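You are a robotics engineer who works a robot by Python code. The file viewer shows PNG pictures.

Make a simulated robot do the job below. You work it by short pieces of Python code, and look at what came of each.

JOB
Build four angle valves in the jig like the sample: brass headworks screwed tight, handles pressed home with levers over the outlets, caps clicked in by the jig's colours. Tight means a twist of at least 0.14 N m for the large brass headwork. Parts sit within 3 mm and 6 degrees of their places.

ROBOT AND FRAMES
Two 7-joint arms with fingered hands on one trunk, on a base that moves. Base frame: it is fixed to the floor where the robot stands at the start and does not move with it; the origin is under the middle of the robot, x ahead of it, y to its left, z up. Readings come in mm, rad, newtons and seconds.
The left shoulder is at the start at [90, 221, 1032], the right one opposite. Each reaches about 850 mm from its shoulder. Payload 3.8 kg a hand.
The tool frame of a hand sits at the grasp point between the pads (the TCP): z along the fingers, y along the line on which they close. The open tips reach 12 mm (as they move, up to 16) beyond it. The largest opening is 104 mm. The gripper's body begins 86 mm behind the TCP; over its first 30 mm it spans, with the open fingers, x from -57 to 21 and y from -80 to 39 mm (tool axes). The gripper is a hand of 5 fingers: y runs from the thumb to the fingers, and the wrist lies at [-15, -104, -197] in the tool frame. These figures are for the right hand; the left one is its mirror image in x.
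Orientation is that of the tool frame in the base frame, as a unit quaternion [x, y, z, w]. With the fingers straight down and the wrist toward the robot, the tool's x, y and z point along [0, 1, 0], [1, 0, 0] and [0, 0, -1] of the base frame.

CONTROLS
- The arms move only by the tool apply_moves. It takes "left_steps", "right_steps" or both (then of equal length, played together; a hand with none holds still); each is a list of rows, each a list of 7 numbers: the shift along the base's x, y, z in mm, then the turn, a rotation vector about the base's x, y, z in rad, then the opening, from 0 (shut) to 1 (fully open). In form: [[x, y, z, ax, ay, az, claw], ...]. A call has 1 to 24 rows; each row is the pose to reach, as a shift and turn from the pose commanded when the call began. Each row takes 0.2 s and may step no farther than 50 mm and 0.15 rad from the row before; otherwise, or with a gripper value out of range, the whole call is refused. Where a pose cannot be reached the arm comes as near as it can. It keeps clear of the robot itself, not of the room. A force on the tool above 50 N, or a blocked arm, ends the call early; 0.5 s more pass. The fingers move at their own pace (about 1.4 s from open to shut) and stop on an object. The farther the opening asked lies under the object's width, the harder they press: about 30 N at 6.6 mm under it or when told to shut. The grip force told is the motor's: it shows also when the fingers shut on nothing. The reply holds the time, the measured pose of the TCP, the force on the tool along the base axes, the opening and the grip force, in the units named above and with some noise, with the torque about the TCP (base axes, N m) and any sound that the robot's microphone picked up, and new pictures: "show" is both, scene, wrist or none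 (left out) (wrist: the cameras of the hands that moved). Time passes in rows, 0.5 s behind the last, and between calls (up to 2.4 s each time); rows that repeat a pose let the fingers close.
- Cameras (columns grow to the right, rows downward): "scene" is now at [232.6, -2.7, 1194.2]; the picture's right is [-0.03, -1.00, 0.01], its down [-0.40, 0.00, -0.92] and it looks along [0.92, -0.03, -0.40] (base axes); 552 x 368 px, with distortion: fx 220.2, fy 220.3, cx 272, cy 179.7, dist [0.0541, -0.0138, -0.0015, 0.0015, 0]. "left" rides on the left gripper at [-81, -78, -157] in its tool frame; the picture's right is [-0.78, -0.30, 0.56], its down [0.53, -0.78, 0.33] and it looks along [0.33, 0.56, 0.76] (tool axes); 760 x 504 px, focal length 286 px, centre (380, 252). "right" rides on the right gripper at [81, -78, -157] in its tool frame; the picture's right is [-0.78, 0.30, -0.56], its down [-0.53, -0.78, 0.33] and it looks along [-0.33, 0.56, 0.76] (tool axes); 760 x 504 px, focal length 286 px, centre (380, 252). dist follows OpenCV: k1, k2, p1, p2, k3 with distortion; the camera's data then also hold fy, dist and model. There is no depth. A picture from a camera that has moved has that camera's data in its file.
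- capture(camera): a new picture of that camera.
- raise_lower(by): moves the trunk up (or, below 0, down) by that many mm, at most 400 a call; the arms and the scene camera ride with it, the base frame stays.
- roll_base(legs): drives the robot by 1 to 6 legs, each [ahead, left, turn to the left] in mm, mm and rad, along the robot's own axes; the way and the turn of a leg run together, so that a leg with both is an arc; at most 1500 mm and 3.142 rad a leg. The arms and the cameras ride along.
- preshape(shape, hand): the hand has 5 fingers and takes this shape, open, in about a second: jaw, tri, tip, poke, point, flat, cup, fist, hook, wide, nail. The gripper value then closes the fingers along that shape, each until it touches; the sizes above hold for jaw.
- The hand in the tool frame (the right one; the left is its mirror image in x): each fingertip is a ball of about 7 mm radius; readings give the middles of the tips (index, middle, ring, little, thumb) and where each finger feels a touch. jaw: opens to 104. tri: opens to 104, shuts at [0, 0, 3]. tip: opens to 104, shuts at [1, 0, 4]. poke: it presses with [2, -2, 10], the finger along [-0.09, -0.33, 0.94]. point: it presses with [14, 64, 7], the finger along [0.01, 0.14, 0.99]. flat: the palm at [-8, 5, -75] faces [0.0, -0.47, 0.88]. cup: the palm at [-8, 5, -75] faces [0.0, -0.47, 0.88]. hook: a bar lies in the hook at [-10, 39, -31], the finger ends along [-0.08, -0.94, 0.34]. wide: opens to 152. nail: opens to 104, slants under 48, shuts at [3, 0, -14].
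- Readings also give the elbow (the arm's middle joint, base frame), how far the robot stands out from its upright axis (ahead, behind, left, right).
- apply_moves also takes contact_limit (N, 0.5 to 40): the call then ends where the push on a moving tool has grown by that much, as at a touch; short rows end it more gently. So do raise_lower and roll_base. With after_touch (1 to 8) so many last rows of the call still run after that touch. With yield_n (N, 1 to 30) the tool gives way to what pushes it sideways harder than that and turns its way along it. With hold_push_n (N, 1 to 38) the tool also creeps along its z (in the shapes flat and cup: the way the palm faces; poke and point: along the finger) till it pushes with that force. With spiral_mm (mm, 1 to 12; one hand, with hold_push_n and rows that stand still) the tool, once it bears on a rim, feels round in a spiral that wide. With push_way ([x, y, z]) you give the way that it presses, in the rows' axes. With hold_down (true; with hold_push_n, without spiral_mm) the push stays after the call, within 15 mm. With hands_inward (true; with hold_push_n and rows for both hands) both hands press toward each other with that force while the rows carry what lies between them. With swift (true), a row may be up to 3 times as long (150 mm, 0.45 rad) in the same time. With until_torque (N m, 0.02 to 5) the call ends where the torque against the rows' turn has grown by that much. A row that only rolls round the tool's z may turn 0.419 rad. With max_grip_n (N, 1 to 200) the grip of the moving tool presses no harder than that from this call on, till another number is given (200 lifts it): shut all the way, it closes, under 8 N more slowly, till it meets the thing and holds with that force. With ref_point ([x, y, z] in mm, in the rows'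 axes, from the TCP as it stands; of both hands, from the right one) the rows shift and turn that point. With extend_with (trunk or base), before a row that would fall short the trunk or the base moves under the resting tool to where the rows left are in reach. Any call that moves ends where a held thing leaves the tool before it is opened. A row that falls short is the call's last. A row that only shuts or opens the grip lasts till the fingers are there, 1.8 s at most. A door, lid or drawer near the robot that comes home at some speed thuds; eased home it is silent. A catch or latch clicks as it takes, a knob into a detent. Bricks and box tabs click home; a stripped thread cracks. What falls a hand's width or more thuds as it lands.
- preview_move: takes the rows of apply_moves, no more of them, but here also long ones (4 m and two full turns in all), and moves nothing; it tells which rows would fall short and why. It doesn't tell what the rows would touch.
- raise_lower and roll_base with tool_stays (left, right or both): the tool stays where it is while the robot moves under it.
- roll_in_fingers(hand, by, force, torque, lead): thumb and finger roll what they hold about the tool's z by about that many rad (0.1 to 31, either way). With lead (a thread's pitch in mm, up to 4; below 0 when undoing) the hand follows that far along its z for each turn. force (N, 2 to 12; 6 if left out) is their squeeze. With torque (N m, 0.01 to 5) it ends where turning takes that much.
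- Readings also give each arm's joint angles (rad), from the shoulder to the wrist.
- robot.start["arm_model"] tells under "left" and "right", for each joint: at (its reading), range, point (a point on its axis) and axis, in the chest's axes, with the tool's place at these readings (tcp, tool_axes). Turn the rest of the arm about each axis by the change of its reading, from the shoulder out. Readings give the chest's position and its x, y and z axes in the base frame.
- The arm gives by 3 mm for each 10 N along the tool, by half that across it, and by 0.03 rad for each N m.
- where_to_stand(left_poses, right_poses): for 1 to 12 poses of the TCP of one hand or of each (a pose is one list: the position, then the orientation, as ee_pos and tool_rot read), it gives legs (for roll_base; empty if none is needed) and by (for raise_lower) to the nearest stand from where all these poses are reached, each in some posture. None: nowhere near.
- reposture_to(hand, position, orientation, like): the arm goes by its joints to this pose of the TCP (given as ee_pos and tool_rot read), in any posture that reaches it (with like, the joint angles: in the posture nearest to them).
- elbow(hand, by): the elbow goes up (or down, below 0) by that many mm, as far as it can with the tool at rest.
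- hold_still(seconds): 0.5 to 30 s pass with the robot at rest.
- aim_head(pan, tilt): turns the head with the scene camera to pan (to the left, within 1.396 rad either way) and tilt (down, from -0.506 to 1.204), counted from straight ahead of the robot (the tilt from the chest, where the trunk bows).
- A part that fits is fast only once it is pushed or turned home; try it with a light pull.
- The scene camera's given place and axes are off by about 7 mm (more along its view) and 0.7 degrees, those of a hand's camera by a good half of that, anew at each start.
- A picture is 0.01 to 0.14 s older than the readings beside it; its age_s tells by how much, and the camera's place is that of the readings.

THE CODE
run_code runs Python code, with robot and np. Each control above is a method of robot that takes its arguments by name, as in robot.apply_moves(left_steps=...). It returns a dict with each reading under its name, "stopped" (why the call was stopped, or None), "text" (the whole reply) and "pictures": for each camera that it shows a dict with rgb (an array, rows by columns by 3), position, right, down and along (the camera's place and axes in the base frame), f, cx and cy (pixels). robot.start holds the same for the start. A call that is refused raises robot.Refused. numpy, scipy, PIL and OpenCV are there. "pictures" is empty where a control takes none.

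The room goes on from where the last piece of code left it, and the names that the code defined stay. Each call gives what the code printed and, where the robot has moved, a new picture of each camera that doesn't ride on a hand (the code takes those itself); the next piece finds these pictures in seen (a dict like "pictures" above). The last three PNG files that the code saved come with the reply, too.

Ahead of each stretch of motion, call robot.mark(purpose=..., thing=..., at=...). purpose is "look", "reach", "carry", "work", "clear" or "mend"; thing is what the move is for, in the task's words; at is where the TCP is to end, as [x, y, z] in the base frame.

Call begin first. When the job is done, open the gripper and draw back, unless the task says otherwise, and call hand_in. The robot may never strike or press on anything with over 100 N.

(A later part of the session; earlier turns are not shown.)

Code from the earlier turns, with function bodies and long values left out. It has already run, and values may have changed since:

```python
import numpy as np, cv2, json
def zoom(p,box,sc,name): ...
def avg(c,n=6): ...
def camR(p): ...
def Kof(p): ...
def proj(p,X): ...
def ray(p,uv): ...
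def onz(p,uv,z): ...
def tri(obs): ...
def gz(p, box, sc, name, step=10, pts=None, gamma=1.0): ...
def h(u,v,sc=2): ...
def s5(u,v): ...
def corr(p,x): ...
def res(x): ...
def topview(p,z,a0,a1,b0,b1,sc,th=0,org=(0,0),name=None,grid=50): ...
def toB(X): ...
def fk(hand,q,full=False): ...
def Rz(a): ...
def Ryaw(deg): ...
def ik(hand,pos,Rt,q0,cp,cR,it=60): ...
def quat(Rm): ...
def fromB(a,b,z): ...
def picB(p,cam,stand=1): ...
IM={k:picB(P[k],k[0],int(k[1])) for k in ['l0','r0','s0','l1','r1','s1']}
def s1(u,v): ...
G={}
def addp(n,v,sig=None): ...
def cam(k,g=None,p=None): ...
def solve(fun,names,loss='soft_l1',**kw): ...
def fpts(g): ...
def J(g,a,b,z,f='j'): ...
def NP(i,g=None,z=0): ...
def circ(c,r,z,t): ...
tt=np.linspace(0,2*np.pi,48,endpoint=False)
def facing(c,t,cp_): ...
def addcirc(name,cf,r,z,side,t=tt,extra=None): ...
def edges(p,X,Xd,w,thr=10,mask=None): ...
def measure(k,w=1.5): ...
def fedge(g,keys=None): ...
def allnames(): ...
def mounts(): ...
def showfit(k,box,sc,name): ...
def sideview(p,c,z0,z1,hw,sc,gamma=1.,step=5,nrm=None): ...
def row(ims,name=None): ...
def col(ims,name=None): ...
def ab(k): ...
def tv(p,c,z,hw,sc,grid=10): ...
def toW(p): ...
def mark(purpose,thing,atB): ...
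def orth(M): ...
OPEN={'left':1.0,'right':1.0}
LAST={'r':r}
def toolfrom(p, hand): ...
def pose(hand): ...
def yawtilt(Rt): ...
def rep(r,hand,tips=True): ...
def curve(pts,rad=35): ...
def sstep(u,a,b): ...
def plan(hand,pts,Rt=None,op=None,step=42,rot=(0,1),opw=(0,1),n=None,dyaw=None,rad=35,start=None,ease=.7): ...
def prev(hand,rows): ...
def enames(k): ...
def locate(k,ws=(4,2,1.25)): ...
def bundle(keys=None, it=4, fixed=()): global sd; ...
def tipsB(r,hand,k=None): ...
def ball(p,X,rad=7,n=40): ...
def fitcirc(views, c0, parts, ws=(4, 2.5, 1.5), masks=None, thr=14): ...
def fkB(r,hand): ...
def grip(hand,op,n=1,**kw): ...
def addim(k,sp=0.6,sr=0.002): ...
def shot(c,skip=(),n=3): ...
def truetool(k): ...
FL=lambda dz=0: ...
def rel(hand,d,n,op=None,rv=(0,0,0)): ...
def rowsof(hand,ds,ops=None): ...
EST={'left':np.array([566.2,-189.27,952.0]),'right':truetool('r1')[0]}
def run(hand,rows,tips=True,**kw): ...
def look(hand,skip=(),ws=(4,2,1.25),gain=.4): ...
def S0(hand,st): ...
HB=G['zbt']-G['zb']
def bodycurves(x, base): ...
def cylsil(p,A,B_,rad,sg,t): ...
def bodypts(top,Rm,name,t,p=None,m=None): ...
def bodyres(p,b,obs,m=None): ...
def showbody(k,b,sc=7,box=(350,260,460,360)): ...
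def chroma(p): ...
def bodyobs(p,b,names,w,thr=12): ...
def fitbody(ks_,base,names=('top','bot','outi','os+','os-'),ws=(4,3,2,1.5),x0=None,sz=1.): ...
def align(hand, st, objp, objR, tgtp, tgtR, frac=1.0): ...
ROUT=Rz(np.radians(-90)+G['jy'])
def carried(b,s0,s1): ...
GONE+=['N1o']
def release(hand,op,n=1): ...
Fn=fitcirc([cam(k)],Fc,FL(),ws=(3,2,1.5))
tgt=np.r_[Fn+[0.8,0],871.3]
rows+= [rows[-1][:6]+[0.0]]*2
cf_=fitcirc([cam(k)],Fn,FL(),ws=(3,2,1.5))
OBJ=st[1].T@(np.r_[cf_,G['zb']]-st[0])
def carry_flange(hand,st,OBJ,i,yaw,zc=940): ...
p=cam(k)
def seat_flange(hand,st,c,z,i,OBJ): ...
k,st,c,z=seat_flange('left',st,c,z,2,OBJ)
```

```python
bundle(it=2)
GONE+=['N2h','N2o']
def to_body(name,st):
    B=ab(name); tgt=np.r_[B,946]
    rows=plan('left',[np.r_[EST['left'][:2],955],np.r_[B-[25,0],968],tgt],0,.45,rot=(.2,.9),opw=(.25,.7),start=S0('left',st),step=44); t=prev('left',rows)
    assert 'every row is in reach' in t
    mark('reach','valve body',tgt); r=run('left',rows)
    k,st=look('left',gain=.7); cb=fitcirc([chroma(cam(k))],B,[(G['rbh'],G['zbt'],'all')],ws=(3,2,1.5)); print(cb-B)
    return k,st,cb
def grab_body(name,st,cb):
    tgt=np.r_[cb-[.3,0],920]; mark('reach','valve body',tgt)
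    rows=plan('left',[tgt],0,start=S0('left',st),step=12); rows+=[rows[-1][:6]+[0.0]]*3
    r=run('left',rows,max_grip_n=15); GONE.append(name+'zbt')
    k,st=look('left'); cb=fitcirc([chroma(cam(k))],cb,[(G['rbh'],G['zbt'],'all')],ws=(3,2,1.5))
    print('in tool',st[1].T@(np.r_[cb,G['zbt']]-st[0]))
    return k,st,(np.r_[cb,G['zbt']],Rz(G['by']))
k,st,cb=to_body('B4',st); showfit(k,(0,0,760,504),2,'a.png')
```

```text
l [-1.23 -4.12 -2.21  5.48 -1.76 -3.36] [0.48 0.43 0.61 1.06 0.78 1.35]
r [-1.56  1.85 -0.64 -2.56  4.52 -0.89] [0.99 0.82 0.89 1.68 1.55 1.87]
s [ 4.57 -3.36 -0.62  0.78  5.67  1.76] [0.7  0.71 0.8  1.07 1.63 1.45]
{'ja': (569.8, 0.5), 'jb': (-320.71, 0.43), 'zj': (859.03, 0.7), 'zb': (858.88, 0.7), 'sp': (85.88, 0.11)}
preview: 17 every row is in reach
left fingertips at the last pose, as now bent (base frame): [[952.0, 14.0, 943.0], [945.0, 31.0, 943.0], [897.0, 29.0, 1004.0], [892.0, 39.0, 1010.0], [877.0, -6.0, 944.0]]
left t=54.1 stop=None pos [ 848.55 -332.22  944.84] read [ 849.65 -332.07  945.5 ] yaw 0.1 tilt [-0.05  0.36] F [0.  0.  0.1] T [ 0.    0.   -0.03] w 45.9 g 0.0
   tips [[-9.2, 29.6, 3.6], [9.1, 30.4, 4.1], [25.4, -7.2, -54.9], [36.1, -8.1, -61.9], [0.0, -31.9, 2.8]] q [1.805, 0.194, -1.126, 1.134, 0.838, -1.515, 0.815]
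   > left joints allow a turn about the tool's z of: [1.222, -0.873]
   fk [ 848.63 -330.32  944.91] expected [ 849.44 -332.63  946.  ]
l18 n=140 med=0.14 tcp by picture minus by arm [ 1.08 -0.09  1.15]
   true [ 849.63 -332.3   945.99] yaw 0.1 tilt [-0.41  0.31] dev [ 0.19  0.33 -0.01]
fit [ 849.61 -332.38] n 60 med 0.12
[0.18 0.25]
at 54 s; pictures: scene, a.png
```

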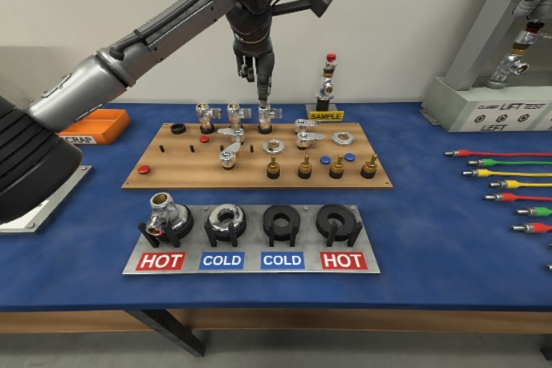

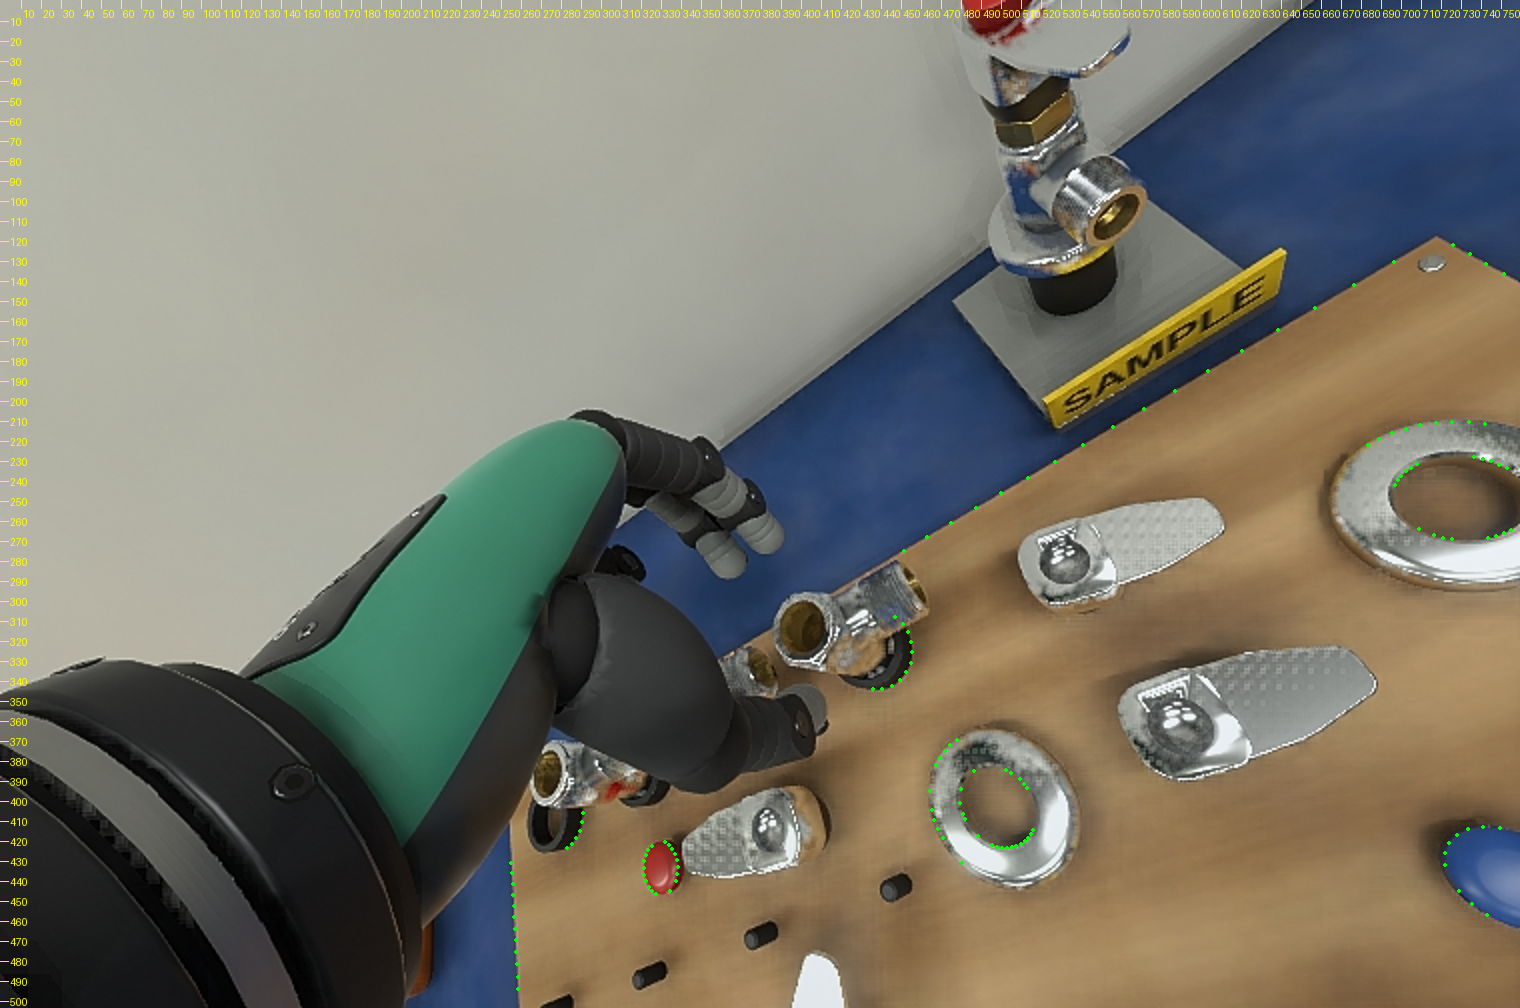

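```python
kg,st,bg=grab_body('B4',st,cb)
assert 17<LAST['r']['left_grip_width']<26
def carry_body(st,bg,i):
    Rp=Rz(np.radians(-90)+G['jy']-G['by'])@st[1]; OBJ=st[1].T@(bg[0]-[0,0,HB]-st[0])
    tgt=np.r_[NP(i)[:2],890]-Rp@OBJ
    rows=plan('left',[np.r_[EST['left'][:2],982],np.r_[tgt[:2]+[12,0],982],tgt],Rp,rot=(.22,.88),start=S0('left',st),step=36,rad=26); t=prev('left',rows)
    assert 'every row is in reach' in t
    mark('carry','valve body',tgt); r=run('left',rows); st0=st
    k,st=look('left',skip=('N%d'%i,),gain=.6); ks=shot('scene',skip=('N%d'%i,)); locate(ks)
    base=carried(bg,st0,st); b=fitbody([k,ks],base,ws=(4,3,2,1.5)); print('rigid',base[0],base[0]-HB*base[1][:,2],'nest',NP(i))
    u=proj(cam(ks),b[0]-[0,0,30])[0].astype(int)
    row([showbody(k,b),showbody(ks,b,8,(u[0]-45,u[1]-45,u[0]+45,u[1]+45))],'a.png')
    return k,ks,st,b,base
k,ks,st,b1,base=carry_body(st,bg,2)
gz(IM[kg],(350,260,460,360),7,'b.png')
```

```text
left t=57.0 stop=None pos [ 849.4  -334.08  920.28] read [ 850.99 -333.04  921.6 ] yaw 0.0 tilt [0.4  0.31] F [ 0.98 -1.04 -0.3 ] T [ 0.03 -0.04  0.01] w 17.7 g 12.4
   tips [[-8.2, 15.0, 5.1], [8.0, 16.5, 4.0], [25.4, -6.7, -59.5], [35.6, -7.0, -66.1], [-0.1, -20.8, 2.7]] q [1.77, 0.22, -1.168, 1.176, 0.829, -1.471, 0.855]
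   > left_mean force: [0.57, 0.23, 0.46]
   > left_touch: [[-8.3, 11.4, 4.3], [6.1, 12.0, 4.2], -, -, [1.2, -16.8, 2.3]]
   > right_mean force: [-0.06, 0.38, -0.11]
   > left joints allow a turn about the tool's z of: [1.396, -0.873]
   fk [ 848.96 -331.3   919.25] expected [ 849.31 -332.38  920.  ]
l19 n=133 med=0.38 tcp by picture minus by arm [-0.54  1.43  1.65]
   true [ 848.86 -332.65  921.93] yaw -0.1 tilt [ 0.05 -0.18] dev [-0.45 -0.27  1.93]
fit [ 848.6  -330.83] n 59 med 0.21
in tool [ 1.81 -0.26 -2.46]
preview: 21 every row is in reach
left fingertips at the last pose, as now bent (base frame): [[629.0, -63.0, 949.0], [645.0, -58.0, 950.0], [652.0, -30.0, 1014.0], [662.0, -26.0, 1020.0], [624.0, -27.0, 950.0]]
left t=61.7 stop=None pos [ 568.24 -278.67  951.92] read [ 569.81 -279.39  951.4 ] yaw -90.0 tilt [-0.   -0.53] F [-0.09  0.04 -2.3 ] T [-0.04 -0.    0.01] w 16.8 g 14.9
   tips [[-9.4, 13.7, 5.4], [9.3, 15.3, 3.0], [24.7, -5.8, -65.6], [37.4, -5.0, -70.9], [-0.9, -19.7, 3.7]] q [1.438, 0.775, -0.735, 2.073, 1.784, -1.557, -0.321]
   > left_touch: [[-7.9, 10.9, 5.0], [6.7, 11.2, 3.6], -, -, [-0.3, -14.5, 3.2]]
   > left joints allow a turn about the tool's z of: [2.618, -3.84]
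   fk [ 567.97 -278.11  952.14] expected [ 568.12 -278.03  952.99]
l20 n=277 med=0.09 tcp by picture minus by arm [-0.34 -0.76  0.81]
   true [ 567.91 -279.43  952.73] yaw -90.0 tilt [ 0.09 -0.61] dev [-0.21 -1.41 -0.25]
s5 n=756 med=0.15
body top [ 567.85 -278.35  956.51] bottom [ 571.34 -277.82  891.16] axis lean deg [-3.06 -0.47] outlet dir 174.2 med 0.28
rigid [ 569.71 -279.15  955.19] [ 570.02 -279.8   889.75] nest [ 569.94 -277.77    0.  ]
at 62 s; pictures: scene, a.png, b.png
```

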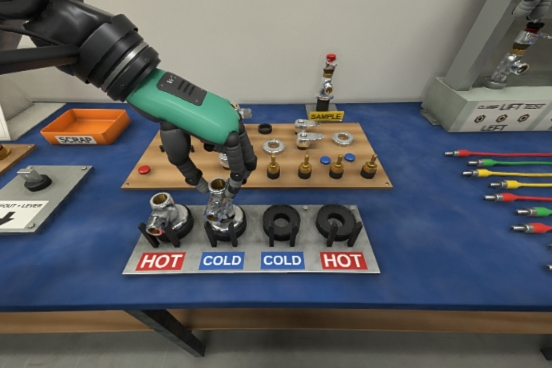

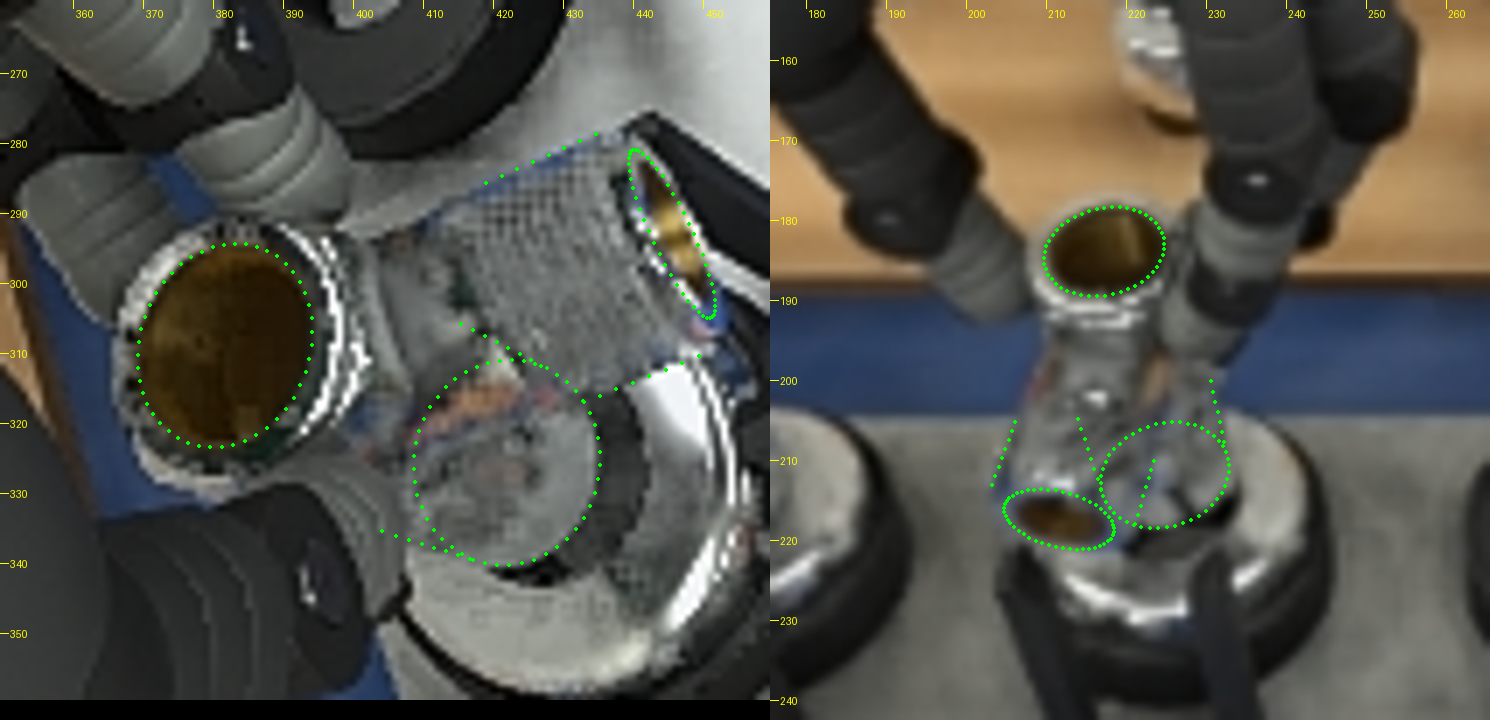

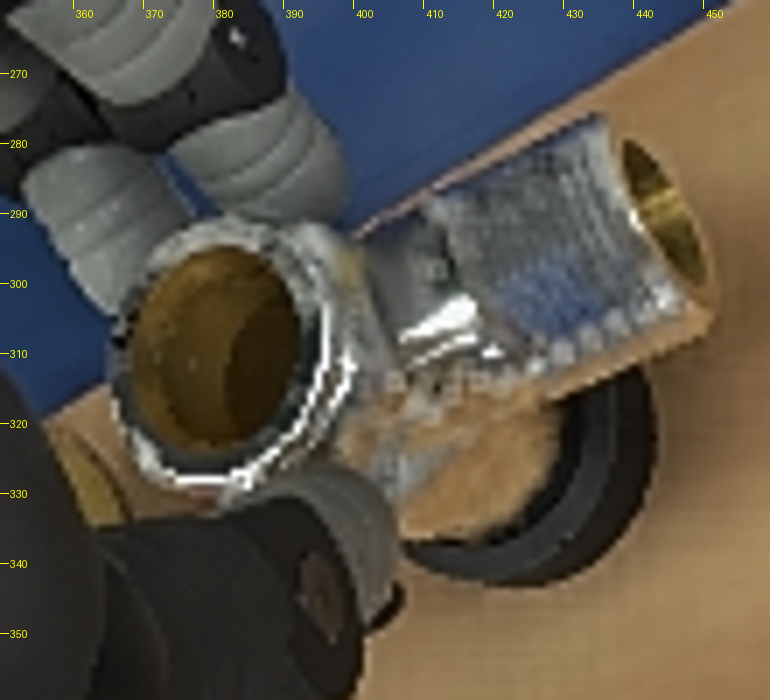

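```python
def insert_body(st,b1,i):
    bot=b1[0]-HB*b1[1][:,2]
    d,rv=align('left',st,bot,b1[1],np.r_[NP(i)[:2],G['zj']],ROUT,.9); print(d,np.degrees(rv))
    zs=[-1.5,-4,-9,-14,-19,-24,-28,d[2],d[2]-3]
    ds=[[*(d[:2]*min(1,(j+1)/2)),z,*(rv*min(1,(j+1)/2))] for j,z in enumerate(zs)]
    mark('carry','valve body',EST['left']+d); r=run('left',rowsof('left',ds),contact_limit=4)
    st0=st; k,st=look('left',skip=('N%d'%i,)); ks=shot('scene',skip=('N%d'%i,)); locate(ks)
    b2=fitbody([k,ks],carried(b1,st0,st),names=('top','outi','os+','os-'),ws=(2,1.5)); print('nest',NP(i))
    u=proj(cam(ks),b2[0]-[0,0,30])[0].astype(int)
    row([showbody(k,b2),showbody(ks,b2,8,(u[0]-45,u[1]-45,u[0]+45,u[1]+45))],'a.png')
    return k,st,b2
k,st,b2=insert_body(st,b1,2)
```

```text
[  1.57  -0.09 -32.13] [-0.55  2.73  4.93]
left t=64.3 stop=stopped in row 9 (left hand): the force on the tool changed by as much as was asked; the commanded pose now lies on the row's line, as far along as the tool got pos [ 570.32 -279.57  920.03] read [ 572.95 -279.9   920.3 ] yaw -85.2 tilt [-2.61 -1.21] F [-0.59 -0.41  0.1 ] T [0.04 0.   0.05] w 16.8 g 14.8
   tips [[-10.0, 14.5, 4.4], [8.7, 14.7, 4.0], [24.7, -5.8, -65.6], [37.4, -5.0, -70.9], [-0.9, -19.7, 3.7]] q [1.354, 0.815, -0.752, 2.101, 1.728, -1.491, -0.279]
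   > left_touch: [[-8.3, 11.4, 5.0], [5.7, 11.4, 4.0], -, -, [0.3, -15.1, 3.0]]
   > left joints allow a turn about the tool's z of: [2.793, -3.665]
   > stopped in row 9 (left hand): the force on the tool changed by as much as was asked; the commanded pose now lies on the row's line, as far along as the tool got
   fk [ 570.64 -277.63  919.94] expected [ 569.56 -278.96  919.92]
l21 n=338 med=0.09 tcp by picture minus by arm [0.15 0.65 0.7 ]
   true [ 570.47 -278.92  920.73] yaw -85.2 tilt [-2.62 -1.14] dev [0.91 0.04 0.81]
s6 n=757 med=0.15
body top [ 570.53 -278.06  924.86] bottom [ 567.16 -279.96  859.53] axis lean deg [2.95 1.67] outlet dir 175.0 med 0.30
nest [ 569.94 -277.77    0.  ]
at 64 s; pictures: scene, a.png
```

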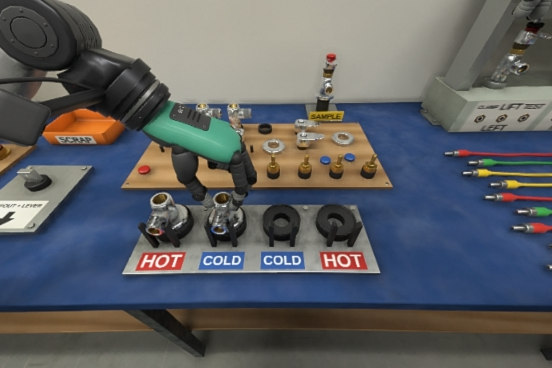

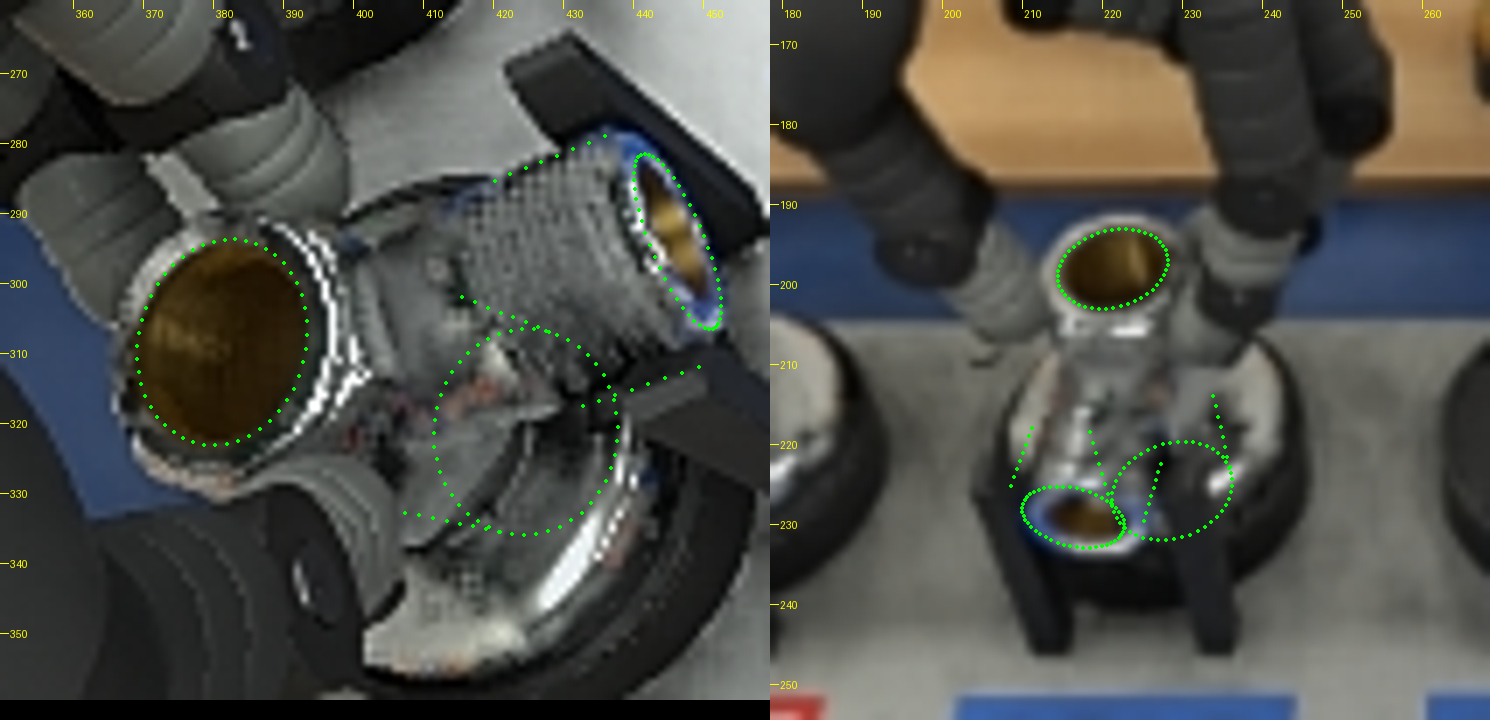

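```python
def to_flange(name,st,yaw):
    Fc=ab(name); tgt=np.r_[Fc,897]
    OPEN['left']=.42
    rows=plan('left',[EST['left']+[0,0,48],np.r_[Fc-[6,0],965],tgt],yaw,.66,rot=(.15,.75),opw=(.15,.6),start=S0('left',st),step=44,rad=30); t=prev('left',rows)
    assert 'every row is in reach' in t
    mark('clear','valve body',EST['left']); r=run('left',release('left',.42),tips=False)
    mark('reach','flange',tgt); r=run('left',rows)
    k,st=look('left',skip=(name,),gain=.7); Fn=fitcirc([cam(k)],Fc,FL(),ws=(3,2,1.5)); print(Fn-Fc)
    p=cam(k); gz(p,(0,0,760,504),2,'a.png',50,pts=proj(p,circ(Fn,G['rfh'],G['zfh'],tt)))
    return k,st,Fn
def grab_flange(name,st,Fn,yaw):
    tgt=np.r_[Fn+Ryaw(yaw)[:2,1]*.8,871.3]; mark('reach','flange',tgt)
    rows=plan('left',[tgt],yaw,start=S0('left',st),step=9,ease=.9); rows+= [rows[-1][:6]+[0.0]]*2
    r=run('left',rows,max_grip_n=10); GONE.append(name)
    k,st=look('left'); c=fitcirc([cam(k)],Fn,FL(),ws=(3,2,1.5))
    OBJ=st[1].T@(np.r_[c,G['zb']]-st[0]); print(OBJ); gz(IM[k],(320,230,480,390),5,'b.png')
    return k,st,OBJ
k,st,Fn=to_flange('F3',st,-10)
```

```text
preview: 19 every row is in reach
left fingertips at the last pose, as now bent (base frame): [[870.0, -44.0, 893.0], [866.0, -25.0, 894.0], [843.0, -14.0, 964.0], [841.0, -2.0, 969.0], [834.0, -43.0, 895.0]]
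left t=66.0 stop=None pos [ 570.08 -279.76  921.15] read [ 571.02 -279.34  919.7 ] yaw -85.3 tilt [-2.56 -1.17] F [ 0.41 -1.13  0.5 ] T [-0.01  0.    0.  ] w 43.5 g 0.0
   > left_mean force: [0.13, 0.0, -0.02]
   > right_mean force: [0.22, -0.06, -0.11]
   > left joints allow a turn about the tool's z of: [2.793, -3.665]
   fk [ 569.79 -277.8   918.94] expected [ 569.93 -278.95  920.24]
left t=70.9 stop=None pos [ 776.91 -353.69  898.32] read [ 777.98 -352.19  898.4 ] yaw -10.0 tilt [-0.06 -0.16] F [-0.45 -1.11  0.1 ] T [-0.02  0.03 -0.02] w 69.6 g 0.0
   tips [[-9.8, 40.6, 3.8], [7.7, 40.8, 4.0], [25.0, -6.8, -55.9], [36.4, -8.4, -62.0], [0.2, -42.3, 3.1]] q [1.662, 0.353, -1.145, 1.552, 0.853, -1.518, 0.881]
   > left joints allow a turn about the tool's z of: [1.745, -1.571]
   fk [ 777.18 -351.93  900.05] expected [ 777.03 -353.35  897.  ]
l22 n=169 med=0.26 tcp by picture minus by arm [0.07 0.42 0.74]
   true [ 776.98 -353.27  899.06] yaw -10.1 tilt [-0.14  0.05] dev [-0.05  0.09  2.06]
fit [ 777.47 -354.27] n 71 med 0.51
[ 0.44 -0.91]
at 71 s; pictures: scene, a.png
```

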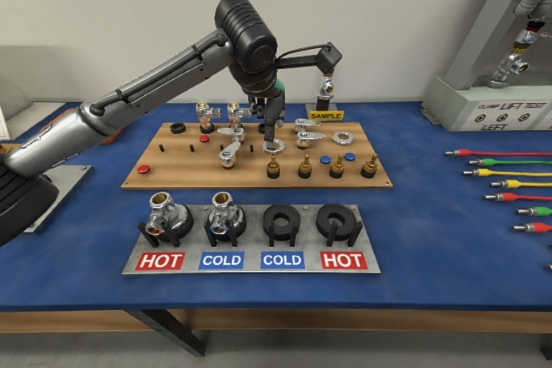

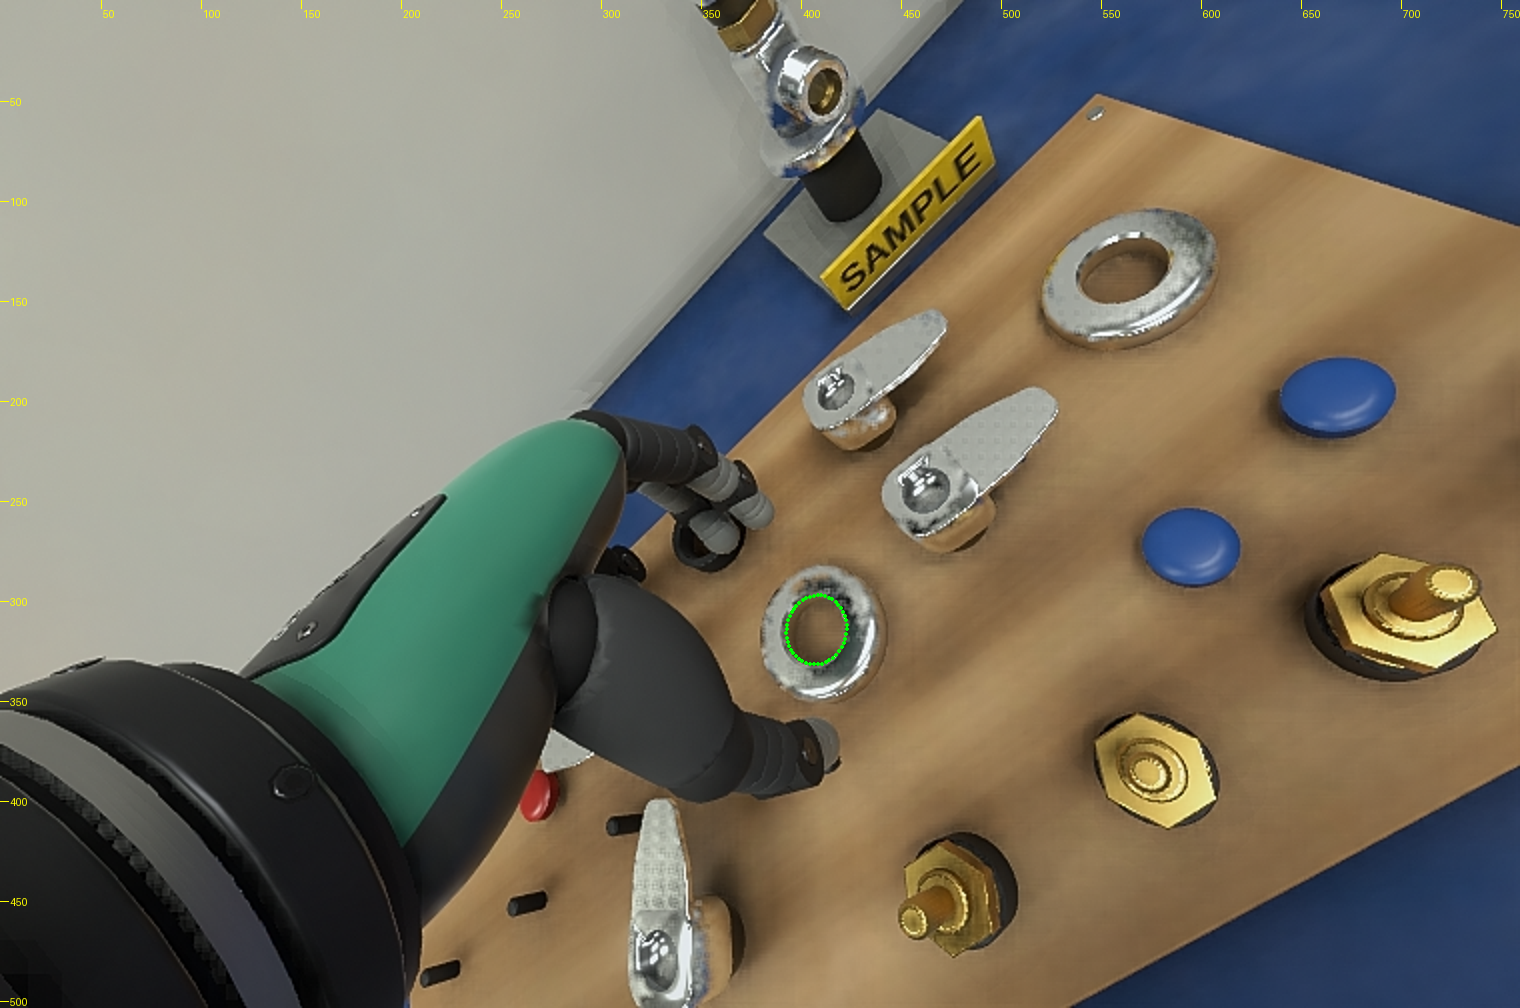

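```python
k,st,OBJ=grab_flange('F3',st,Fn,-10)
assert 41<LAST['r']['left_grip_width']<48
k,st,c,z=carry_flange('left',st,OBJ,3,-78,zc=950)
p=cam(k); gz(p,(280,200,520,420),4,'a.png',pts=proj(p,circ(c,G['rfh'],G['zfh']+z-G['zb'],tt)))
```

```text
left t=73.9 stop=None pos [ 777.78 -354.82  870.93] read [ 779.02 -353.9   870.9 ] yaw -10.0 tilt [ 0.   -0.06] F [ 0.17  0.15 -0.4 ] T [-0.02 -0.02  0.  ] w 45.0 g 10.2
   tips [[-9.2, 27.2, 4.1], [8.9, 28.4, 4.5], [24.8, -7.1, -58.9], [35.5, -8.1, -64.7], [0.0, -32.8, 3.1]] q [1.625, 0.36, -1.183, 1.553, 0.826, -1.47, 0.902]
   > left_mean force: [0.2, -0.07, -0.19]
   > left_touch: [[-7.2, 23.8, 3.8], [7.3, 23.2, 3.9], -, -, [0.7, -27.3, 2.4]]
   > right_mean force: [-0.06, 0.06, -0.22]
   > left joints allow a turn about the tool's z of: [1.745, -1.571]
   fk [ 778.44 -353.9   871.16] expected [ 778.26 -354.41  871.3 ]
l23 n=165 med=0.24 tcp by picture minus by arm [ 0.37 -0.3   0.71]
   true [ 778.15 -355.12  871.65] yaw -10.1 tilt [-0.14 -0.04] dev [-0.11 -0.72  0.35]
fit [ 777.11 -353.44] n 75 med 0.64
[ 1.49 -1.29 12.77]
preview: 18 every row is in reach
left fingertips at the last pose, as now bent (base frame): [[672.0, -154.0, 892.0], [687.0, -144.0, 892.0], [681.0, -106.0, 955.0], [689.0, -99.0, 961.0], [645.0, -99.0, 893.0]]
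left t=77.9 stop=None pos [ 568.41 -365.56  896.21] read [ 569.88 -365.54  895.1 ] yaw -77.7 tilt [-0.25 -0.12] F [ 0.43  0.26 -0.3 ] T [0.02 0.02 0.02] w 43.4 g 9.8
   tips [[-9.4, 27.0, 4.3], [8.9, 28.4, 4.5], [25.1, -5.0, -65.5], [37.7, -4.9, -70.3], [0.0, -32.8, 3.1]] q [1.44, 0.613, -0.962, 2.119, 1.435, -1.398, 0.026]
   > left_touch: [[-8.4, 22.5, 3.9], [8.0, 23.2, 2.8], -, -, [1.5, -27.8, 4.3]]
   > left joints allow a turn about the tool's z of: [2.967, -3.316]
   fk [ 568.56 -365.32  897.03] expected [ 568.48 -365.22  896.48]
l24 n=194 med=0.08 tcp by picture minus by arm [-0.04  0.48  0.73]
   true [ 568.37 -365.08  896.94] yaw -77.7 tilt [-0.34 -0.23] dev [-0.11  0.14  0.46]
fit [ 569.8  -363.07] n 67 med 0.25
off [0.13 0.58] z 884.154341968113
at 78 s; pictures: scene, b.png, a.png
```

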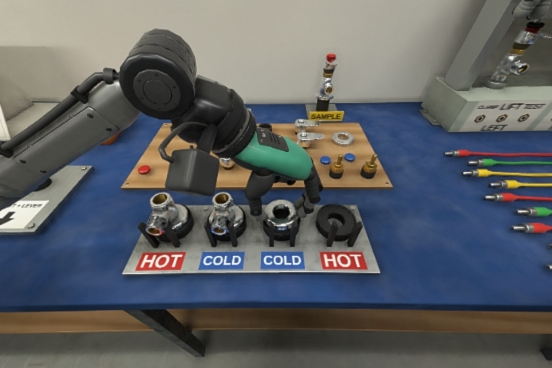

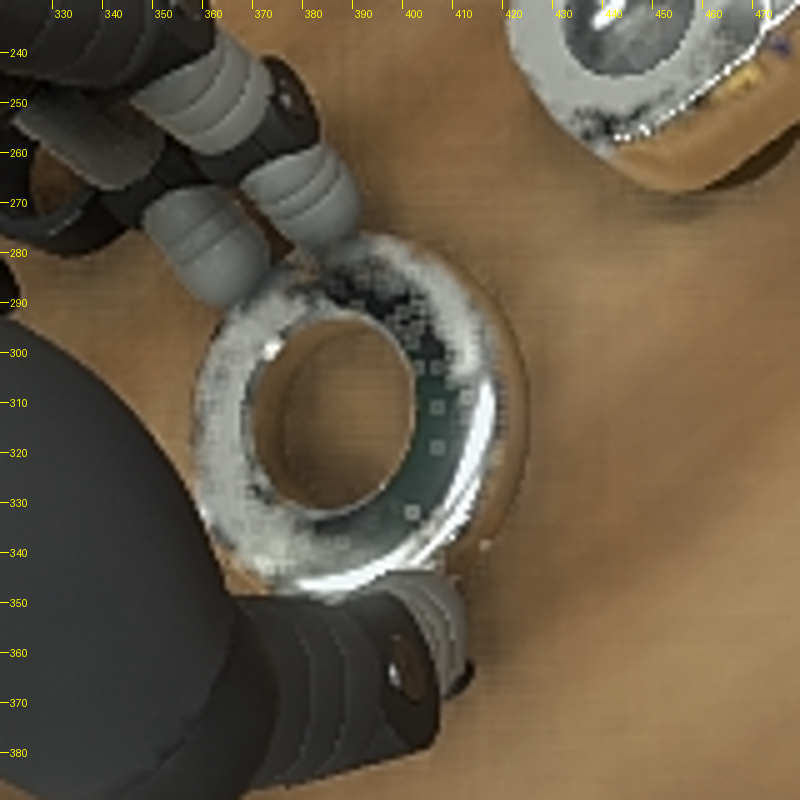

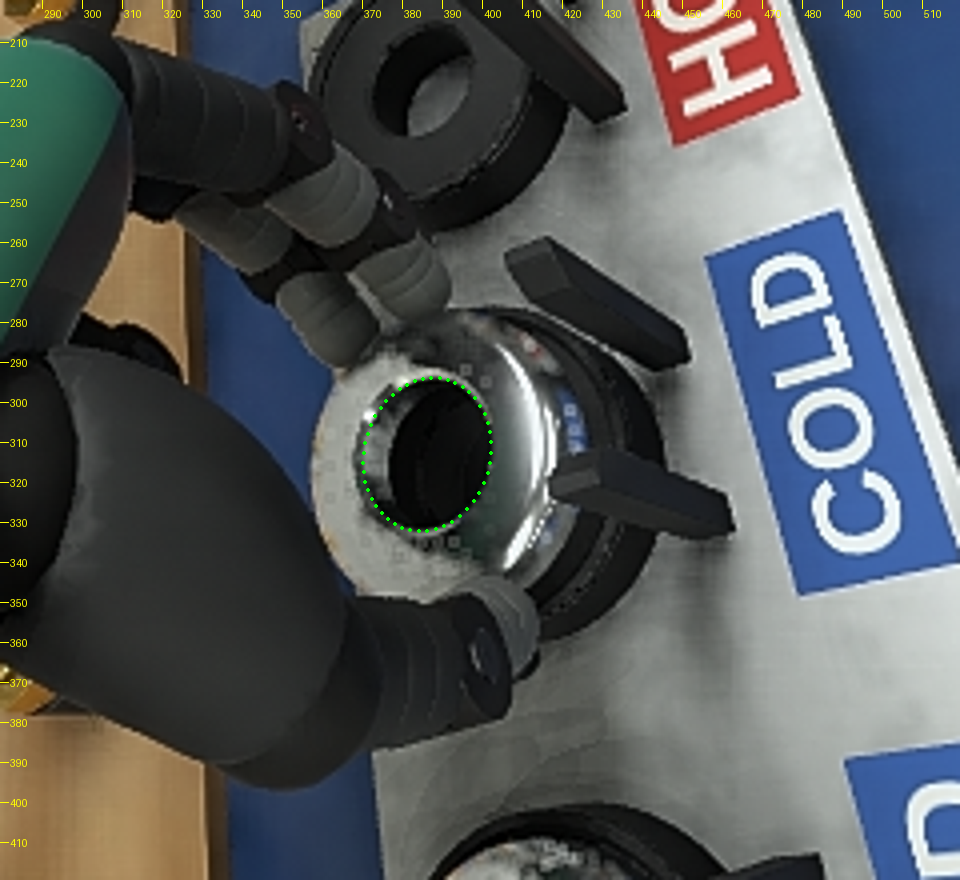

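```python
k,st,c,z=seat_flange('left',st,c,z,3,OBJ)
```

```text
left t=78.8 stop=None pos [ 567.69 -364.76  888.61] read [ 569.44 -364.5   888.2 ] yaw -77.6 tilt [ 0.01 -0.17] F [-0.04 -0.09  2.8 ] T [-0.07 -0.08 -0.01] w 43.4 g 10.3
   tips [[-9.4, 27.0, 4.3], [9.4, 27.1, 4.0], [25.1, -5.0, -65.5], [37.7, -4.9, -70.3], [0.0, -32.8, 3.1]] q [1.422, 0.62, -0.972, 2.124, 1.417, -1.384, 0.021]
   > left_touch: [[-8.1, 22.2, 4.4], [9.6, 23.6, 6.3], -, -, [0.7, -28.3, 4.2]]
   > left joints allow a turn about the tool's z of: [2.967, -3.142]
   fk [ 568.98 -365.24  888.33] expected [ 568.24 -365.66  887.58]
l25 n=201 med=0.08 tcp by picture minus by arm [ 0.65 -0.59 -0.28]
   true [ 568.34 -365.35  888.33] yaw -77.7 tilt [-0.27 -0.21] dev [0.1  0.31 0.74]
fit [ 569.74 -363.35] n 61 med 0.36
off [0.07 0.3 ] z 875.5450139392245
left t=80.7 stop=None pos [ 567.73 -365.87  888.86] read [ 568.34 -365.35  888.7 ] yaw -77.6 tilt [-0.11 -0.15] F [-0.21 -0.78 -0.2 ] T [-0.02 -0.   -0.01] w 62.8 g 0.1
   tips [[-8.8, 37.3, 3.3], [9.2, 38.3, 3.4], [25.5, -7.5, -56.6], [35.7, -7.5, -62.2], [0.4, -38.8, 3.3]] q [1.424, 0.62, -0.97, 2.126, 1.419, -1.388, 0.023]
   > left joints allow a turn about the tool's z of: [2.967, -3.142]
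   fk [ 568.38 -364.82  889.41] expected [ 568.28 -365.54  889.38]
l26 n=203 med=0.08 tcp by picture minus by arm [-0.08  0.55  0.06]
   true [ 567.65 -365.32  888.92] yaw -77.7 tilt [-0.31 -0.19] dev [-0.63  0.22 -0.46]
fit [ 569.97 -363.21] n 65 med 0.78
released, off [0.3  0.44]
at 81 s; pictures: scene, a.png
```

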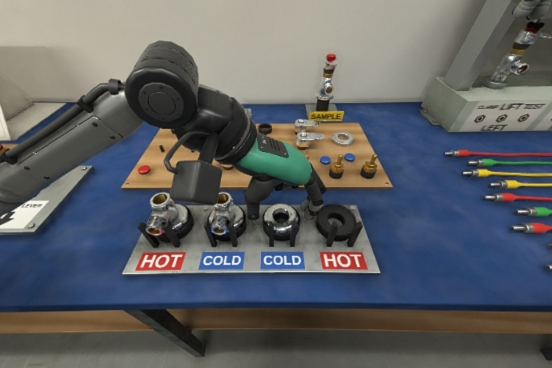

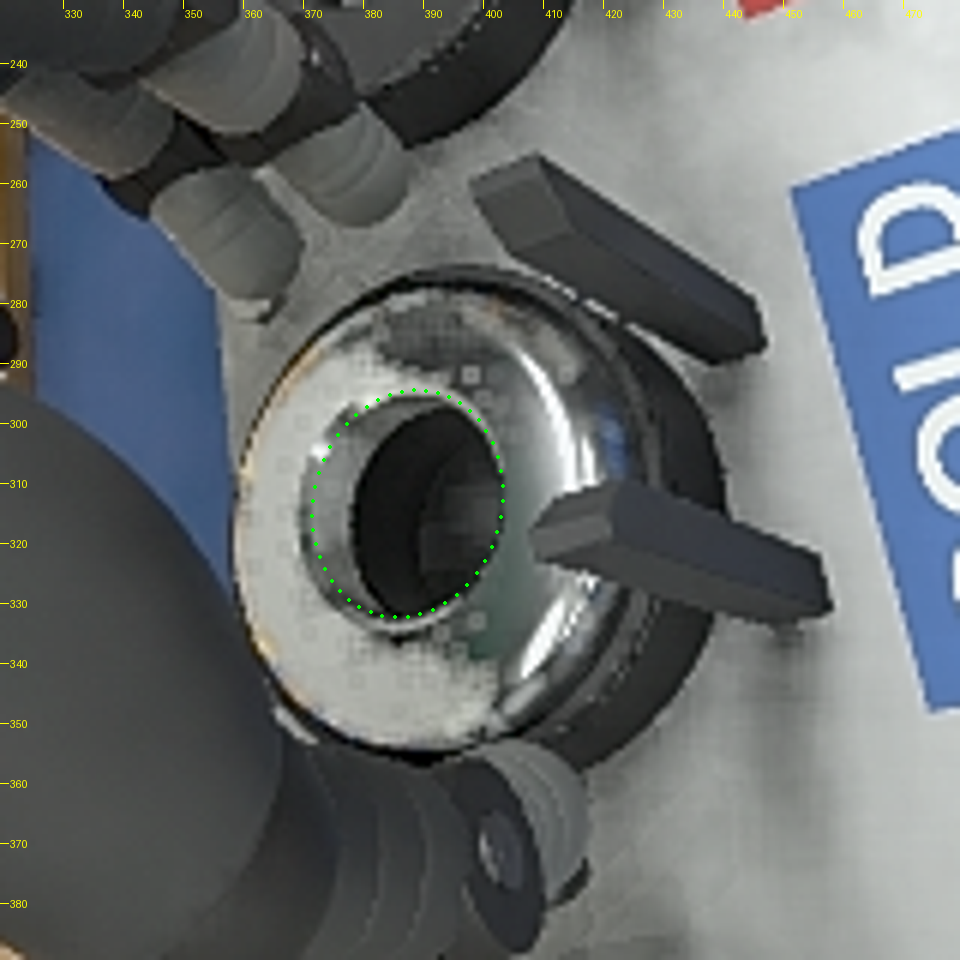

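```python
GONE+=['N3h','N3o']
k,st,cb=to_body('B3',st)
assert np.linalg.norm(cb-ab('B3'))<1.5
kg,st,bg=grab_body('B3',st,cb)
assert 16<LAST['r']['left_grip_width']<26
k,ks,st,b1,base=carry_body(st,bg,3)
gz(IM[kg],(350,260,460,360),7,'b.png')
```

```text
preview: 17 every row is in reach
left fingertips at the last pose, as now bent (base frame): [[925.0, 81.0, 941.0], [918.0, 98.0, 941.0], [871.0, 96.0, 1001.0], [866.0, 105.0, 1007.0], [850.0, 61.0, 942.0]]
left t=84.6 stop=None pos [ 848.94 -261.38  945.99] read [ 847.64 -263.36  944.7 ] yaw -0.2 tilt [0.   0.48] F [ 0.33 -0.24  0.2 ] T [ 0.01 -0.03  0.  ] w 46.3 g 0.1
   tips [[-8.5, 30.0, 4.4], [8.4, 31.4, 2.9], [25.5, -7.5, -56.6], [35.7, -7.5, -62.2], [-0.1, -31.2, 2.9]] q [1.754, 0.382, -1.08, 1.285, 0.871, -1.518, 0.752]
   > left joints allow a turn about the tool's z of: [1.396, -1.222]
   fk [ 847.69 -262.82  944.9 ] expected [ 849.67 -260.8   946.  ]
l27 n=58 med=0.08 tcp by picture minus by arm [-1.1  -2.07 -1.51]
   true [ 847.84 -263.45  944.48] yaw -0.1 tilt [-0.28  0.49] dev [-1.83 -2.65 -1.52]
fit [ 849.53 -261.01] n 60 med 0.13
[-0.13 -0.21]
left t=87.4 stop=None pos [ 849.79 -259.35  920.34] read [ 850.56 -259.58  919.5 ] yaw -0.2 tilt [ 0.35 -0.24] F [ 0.17 -0.39 -0.1 ] T [ 0.02  0.01 -0.02] w 20.2 g 11.4
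   tips [[-9.4, 16.9, 3.5], [8.1, 14.7, 2.9], [24.8, -6.9, -61.5], [35.2, -6.6, -65.8], [0.8, -19.0, 2.9]] q [1.719, 0.415, -1.114, 1.312, 0.867, -1.461, 0.778]
   > left_mean force: [-0.36, -0.03, 0.18]
   > left_touch: [[-8.1, 11.0, 4.0], [5.0, 11.0, 4.6], -, -, [-1.1, -13.3, 3.1]]
   > right_mean force: [0.12, -0.07, -0.02]
   > left joints allow a turn about the tool's z of: [1.396, -1.222]
   fk [ 850.89 -258.35  919.53] expected [ 849.23 -261.01  920.  ]
l28 n=55 med=0.06 tcp by picture minus by arm [ 0.4  -0.84 -0.56]
   true [ 850.19 -260.19  919.78] yaw -0.1 tilt [ 0.2  -0.09] dev [ 0.96  0.82 -0.22]
fit [ 849.94 -261.52] n 56 med 0.33
in tool [-1.35 -0.23 -4.6 ]
preview: 21 every row is in reach
left fingertips at the last pose, as now bent (base frame): [[665.0, -142.0, 947.0], [680.0, -133.0, 948.0], [687.0, -106.0, 1012.0], [697.0, -102.0, 1017.0], [660.0, -105.0, 948.0]]
left t=92.0 stop=None pos [ 569.97 -363.28  950.9 ] read [ 571.71 -362.61  950.4 ] yaw -89.9 tilt [-0.3  -0.38] F [ 0.3  -0.33 -1.6 ] T [ 0.02 -0.04  0.  ] w 17.4 g 14.8
   tips [[-9.0, 16.6, 5.1], [9.6, 14.1, 2.3], [25.1, -4.6, -65.9], [37.0, -5.1, -70.1], [0.8, -19.0, 2.9]] q [1.52, 0.529, -0.867, 1.981, 1.637, -1.524, -0.192]
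   > left_touch: [[-8.5, 13.1, 5.2], [5.7, 10.6, 5.2], -, -, [-1.4, -14.3, 3.6]]
   > left joints allow a turn about the tool's z of: [2.618, -3.491]
   fk [ 571.39 -361.86  950.18] expected [ 571.01 -363.9   950.84]
l29 n=181 med=0.07 tcp by picture minus by arm [ 0.99  1.12 -0.84]
   true [ 570.95 -362.16  950.05] yaw -90.0 tilt [-0.31 -0.52] dev [-0.06  1.74 -0.79]
s7 n=624 med=0.12
body top [ 567.71 -362.44  954.63] bottom [ 571.38 -360.98  889.31] axis lean deg [-3.21 -1.28] outlet dir 180.1 med 0.24
rigid [ 569.63 -361.89  954.66] [ 569.38 -362.25  889.22] nest [ 569.67 -363.65    0.  ]
at 92 s; pictures: scene, a.png, b.png
```

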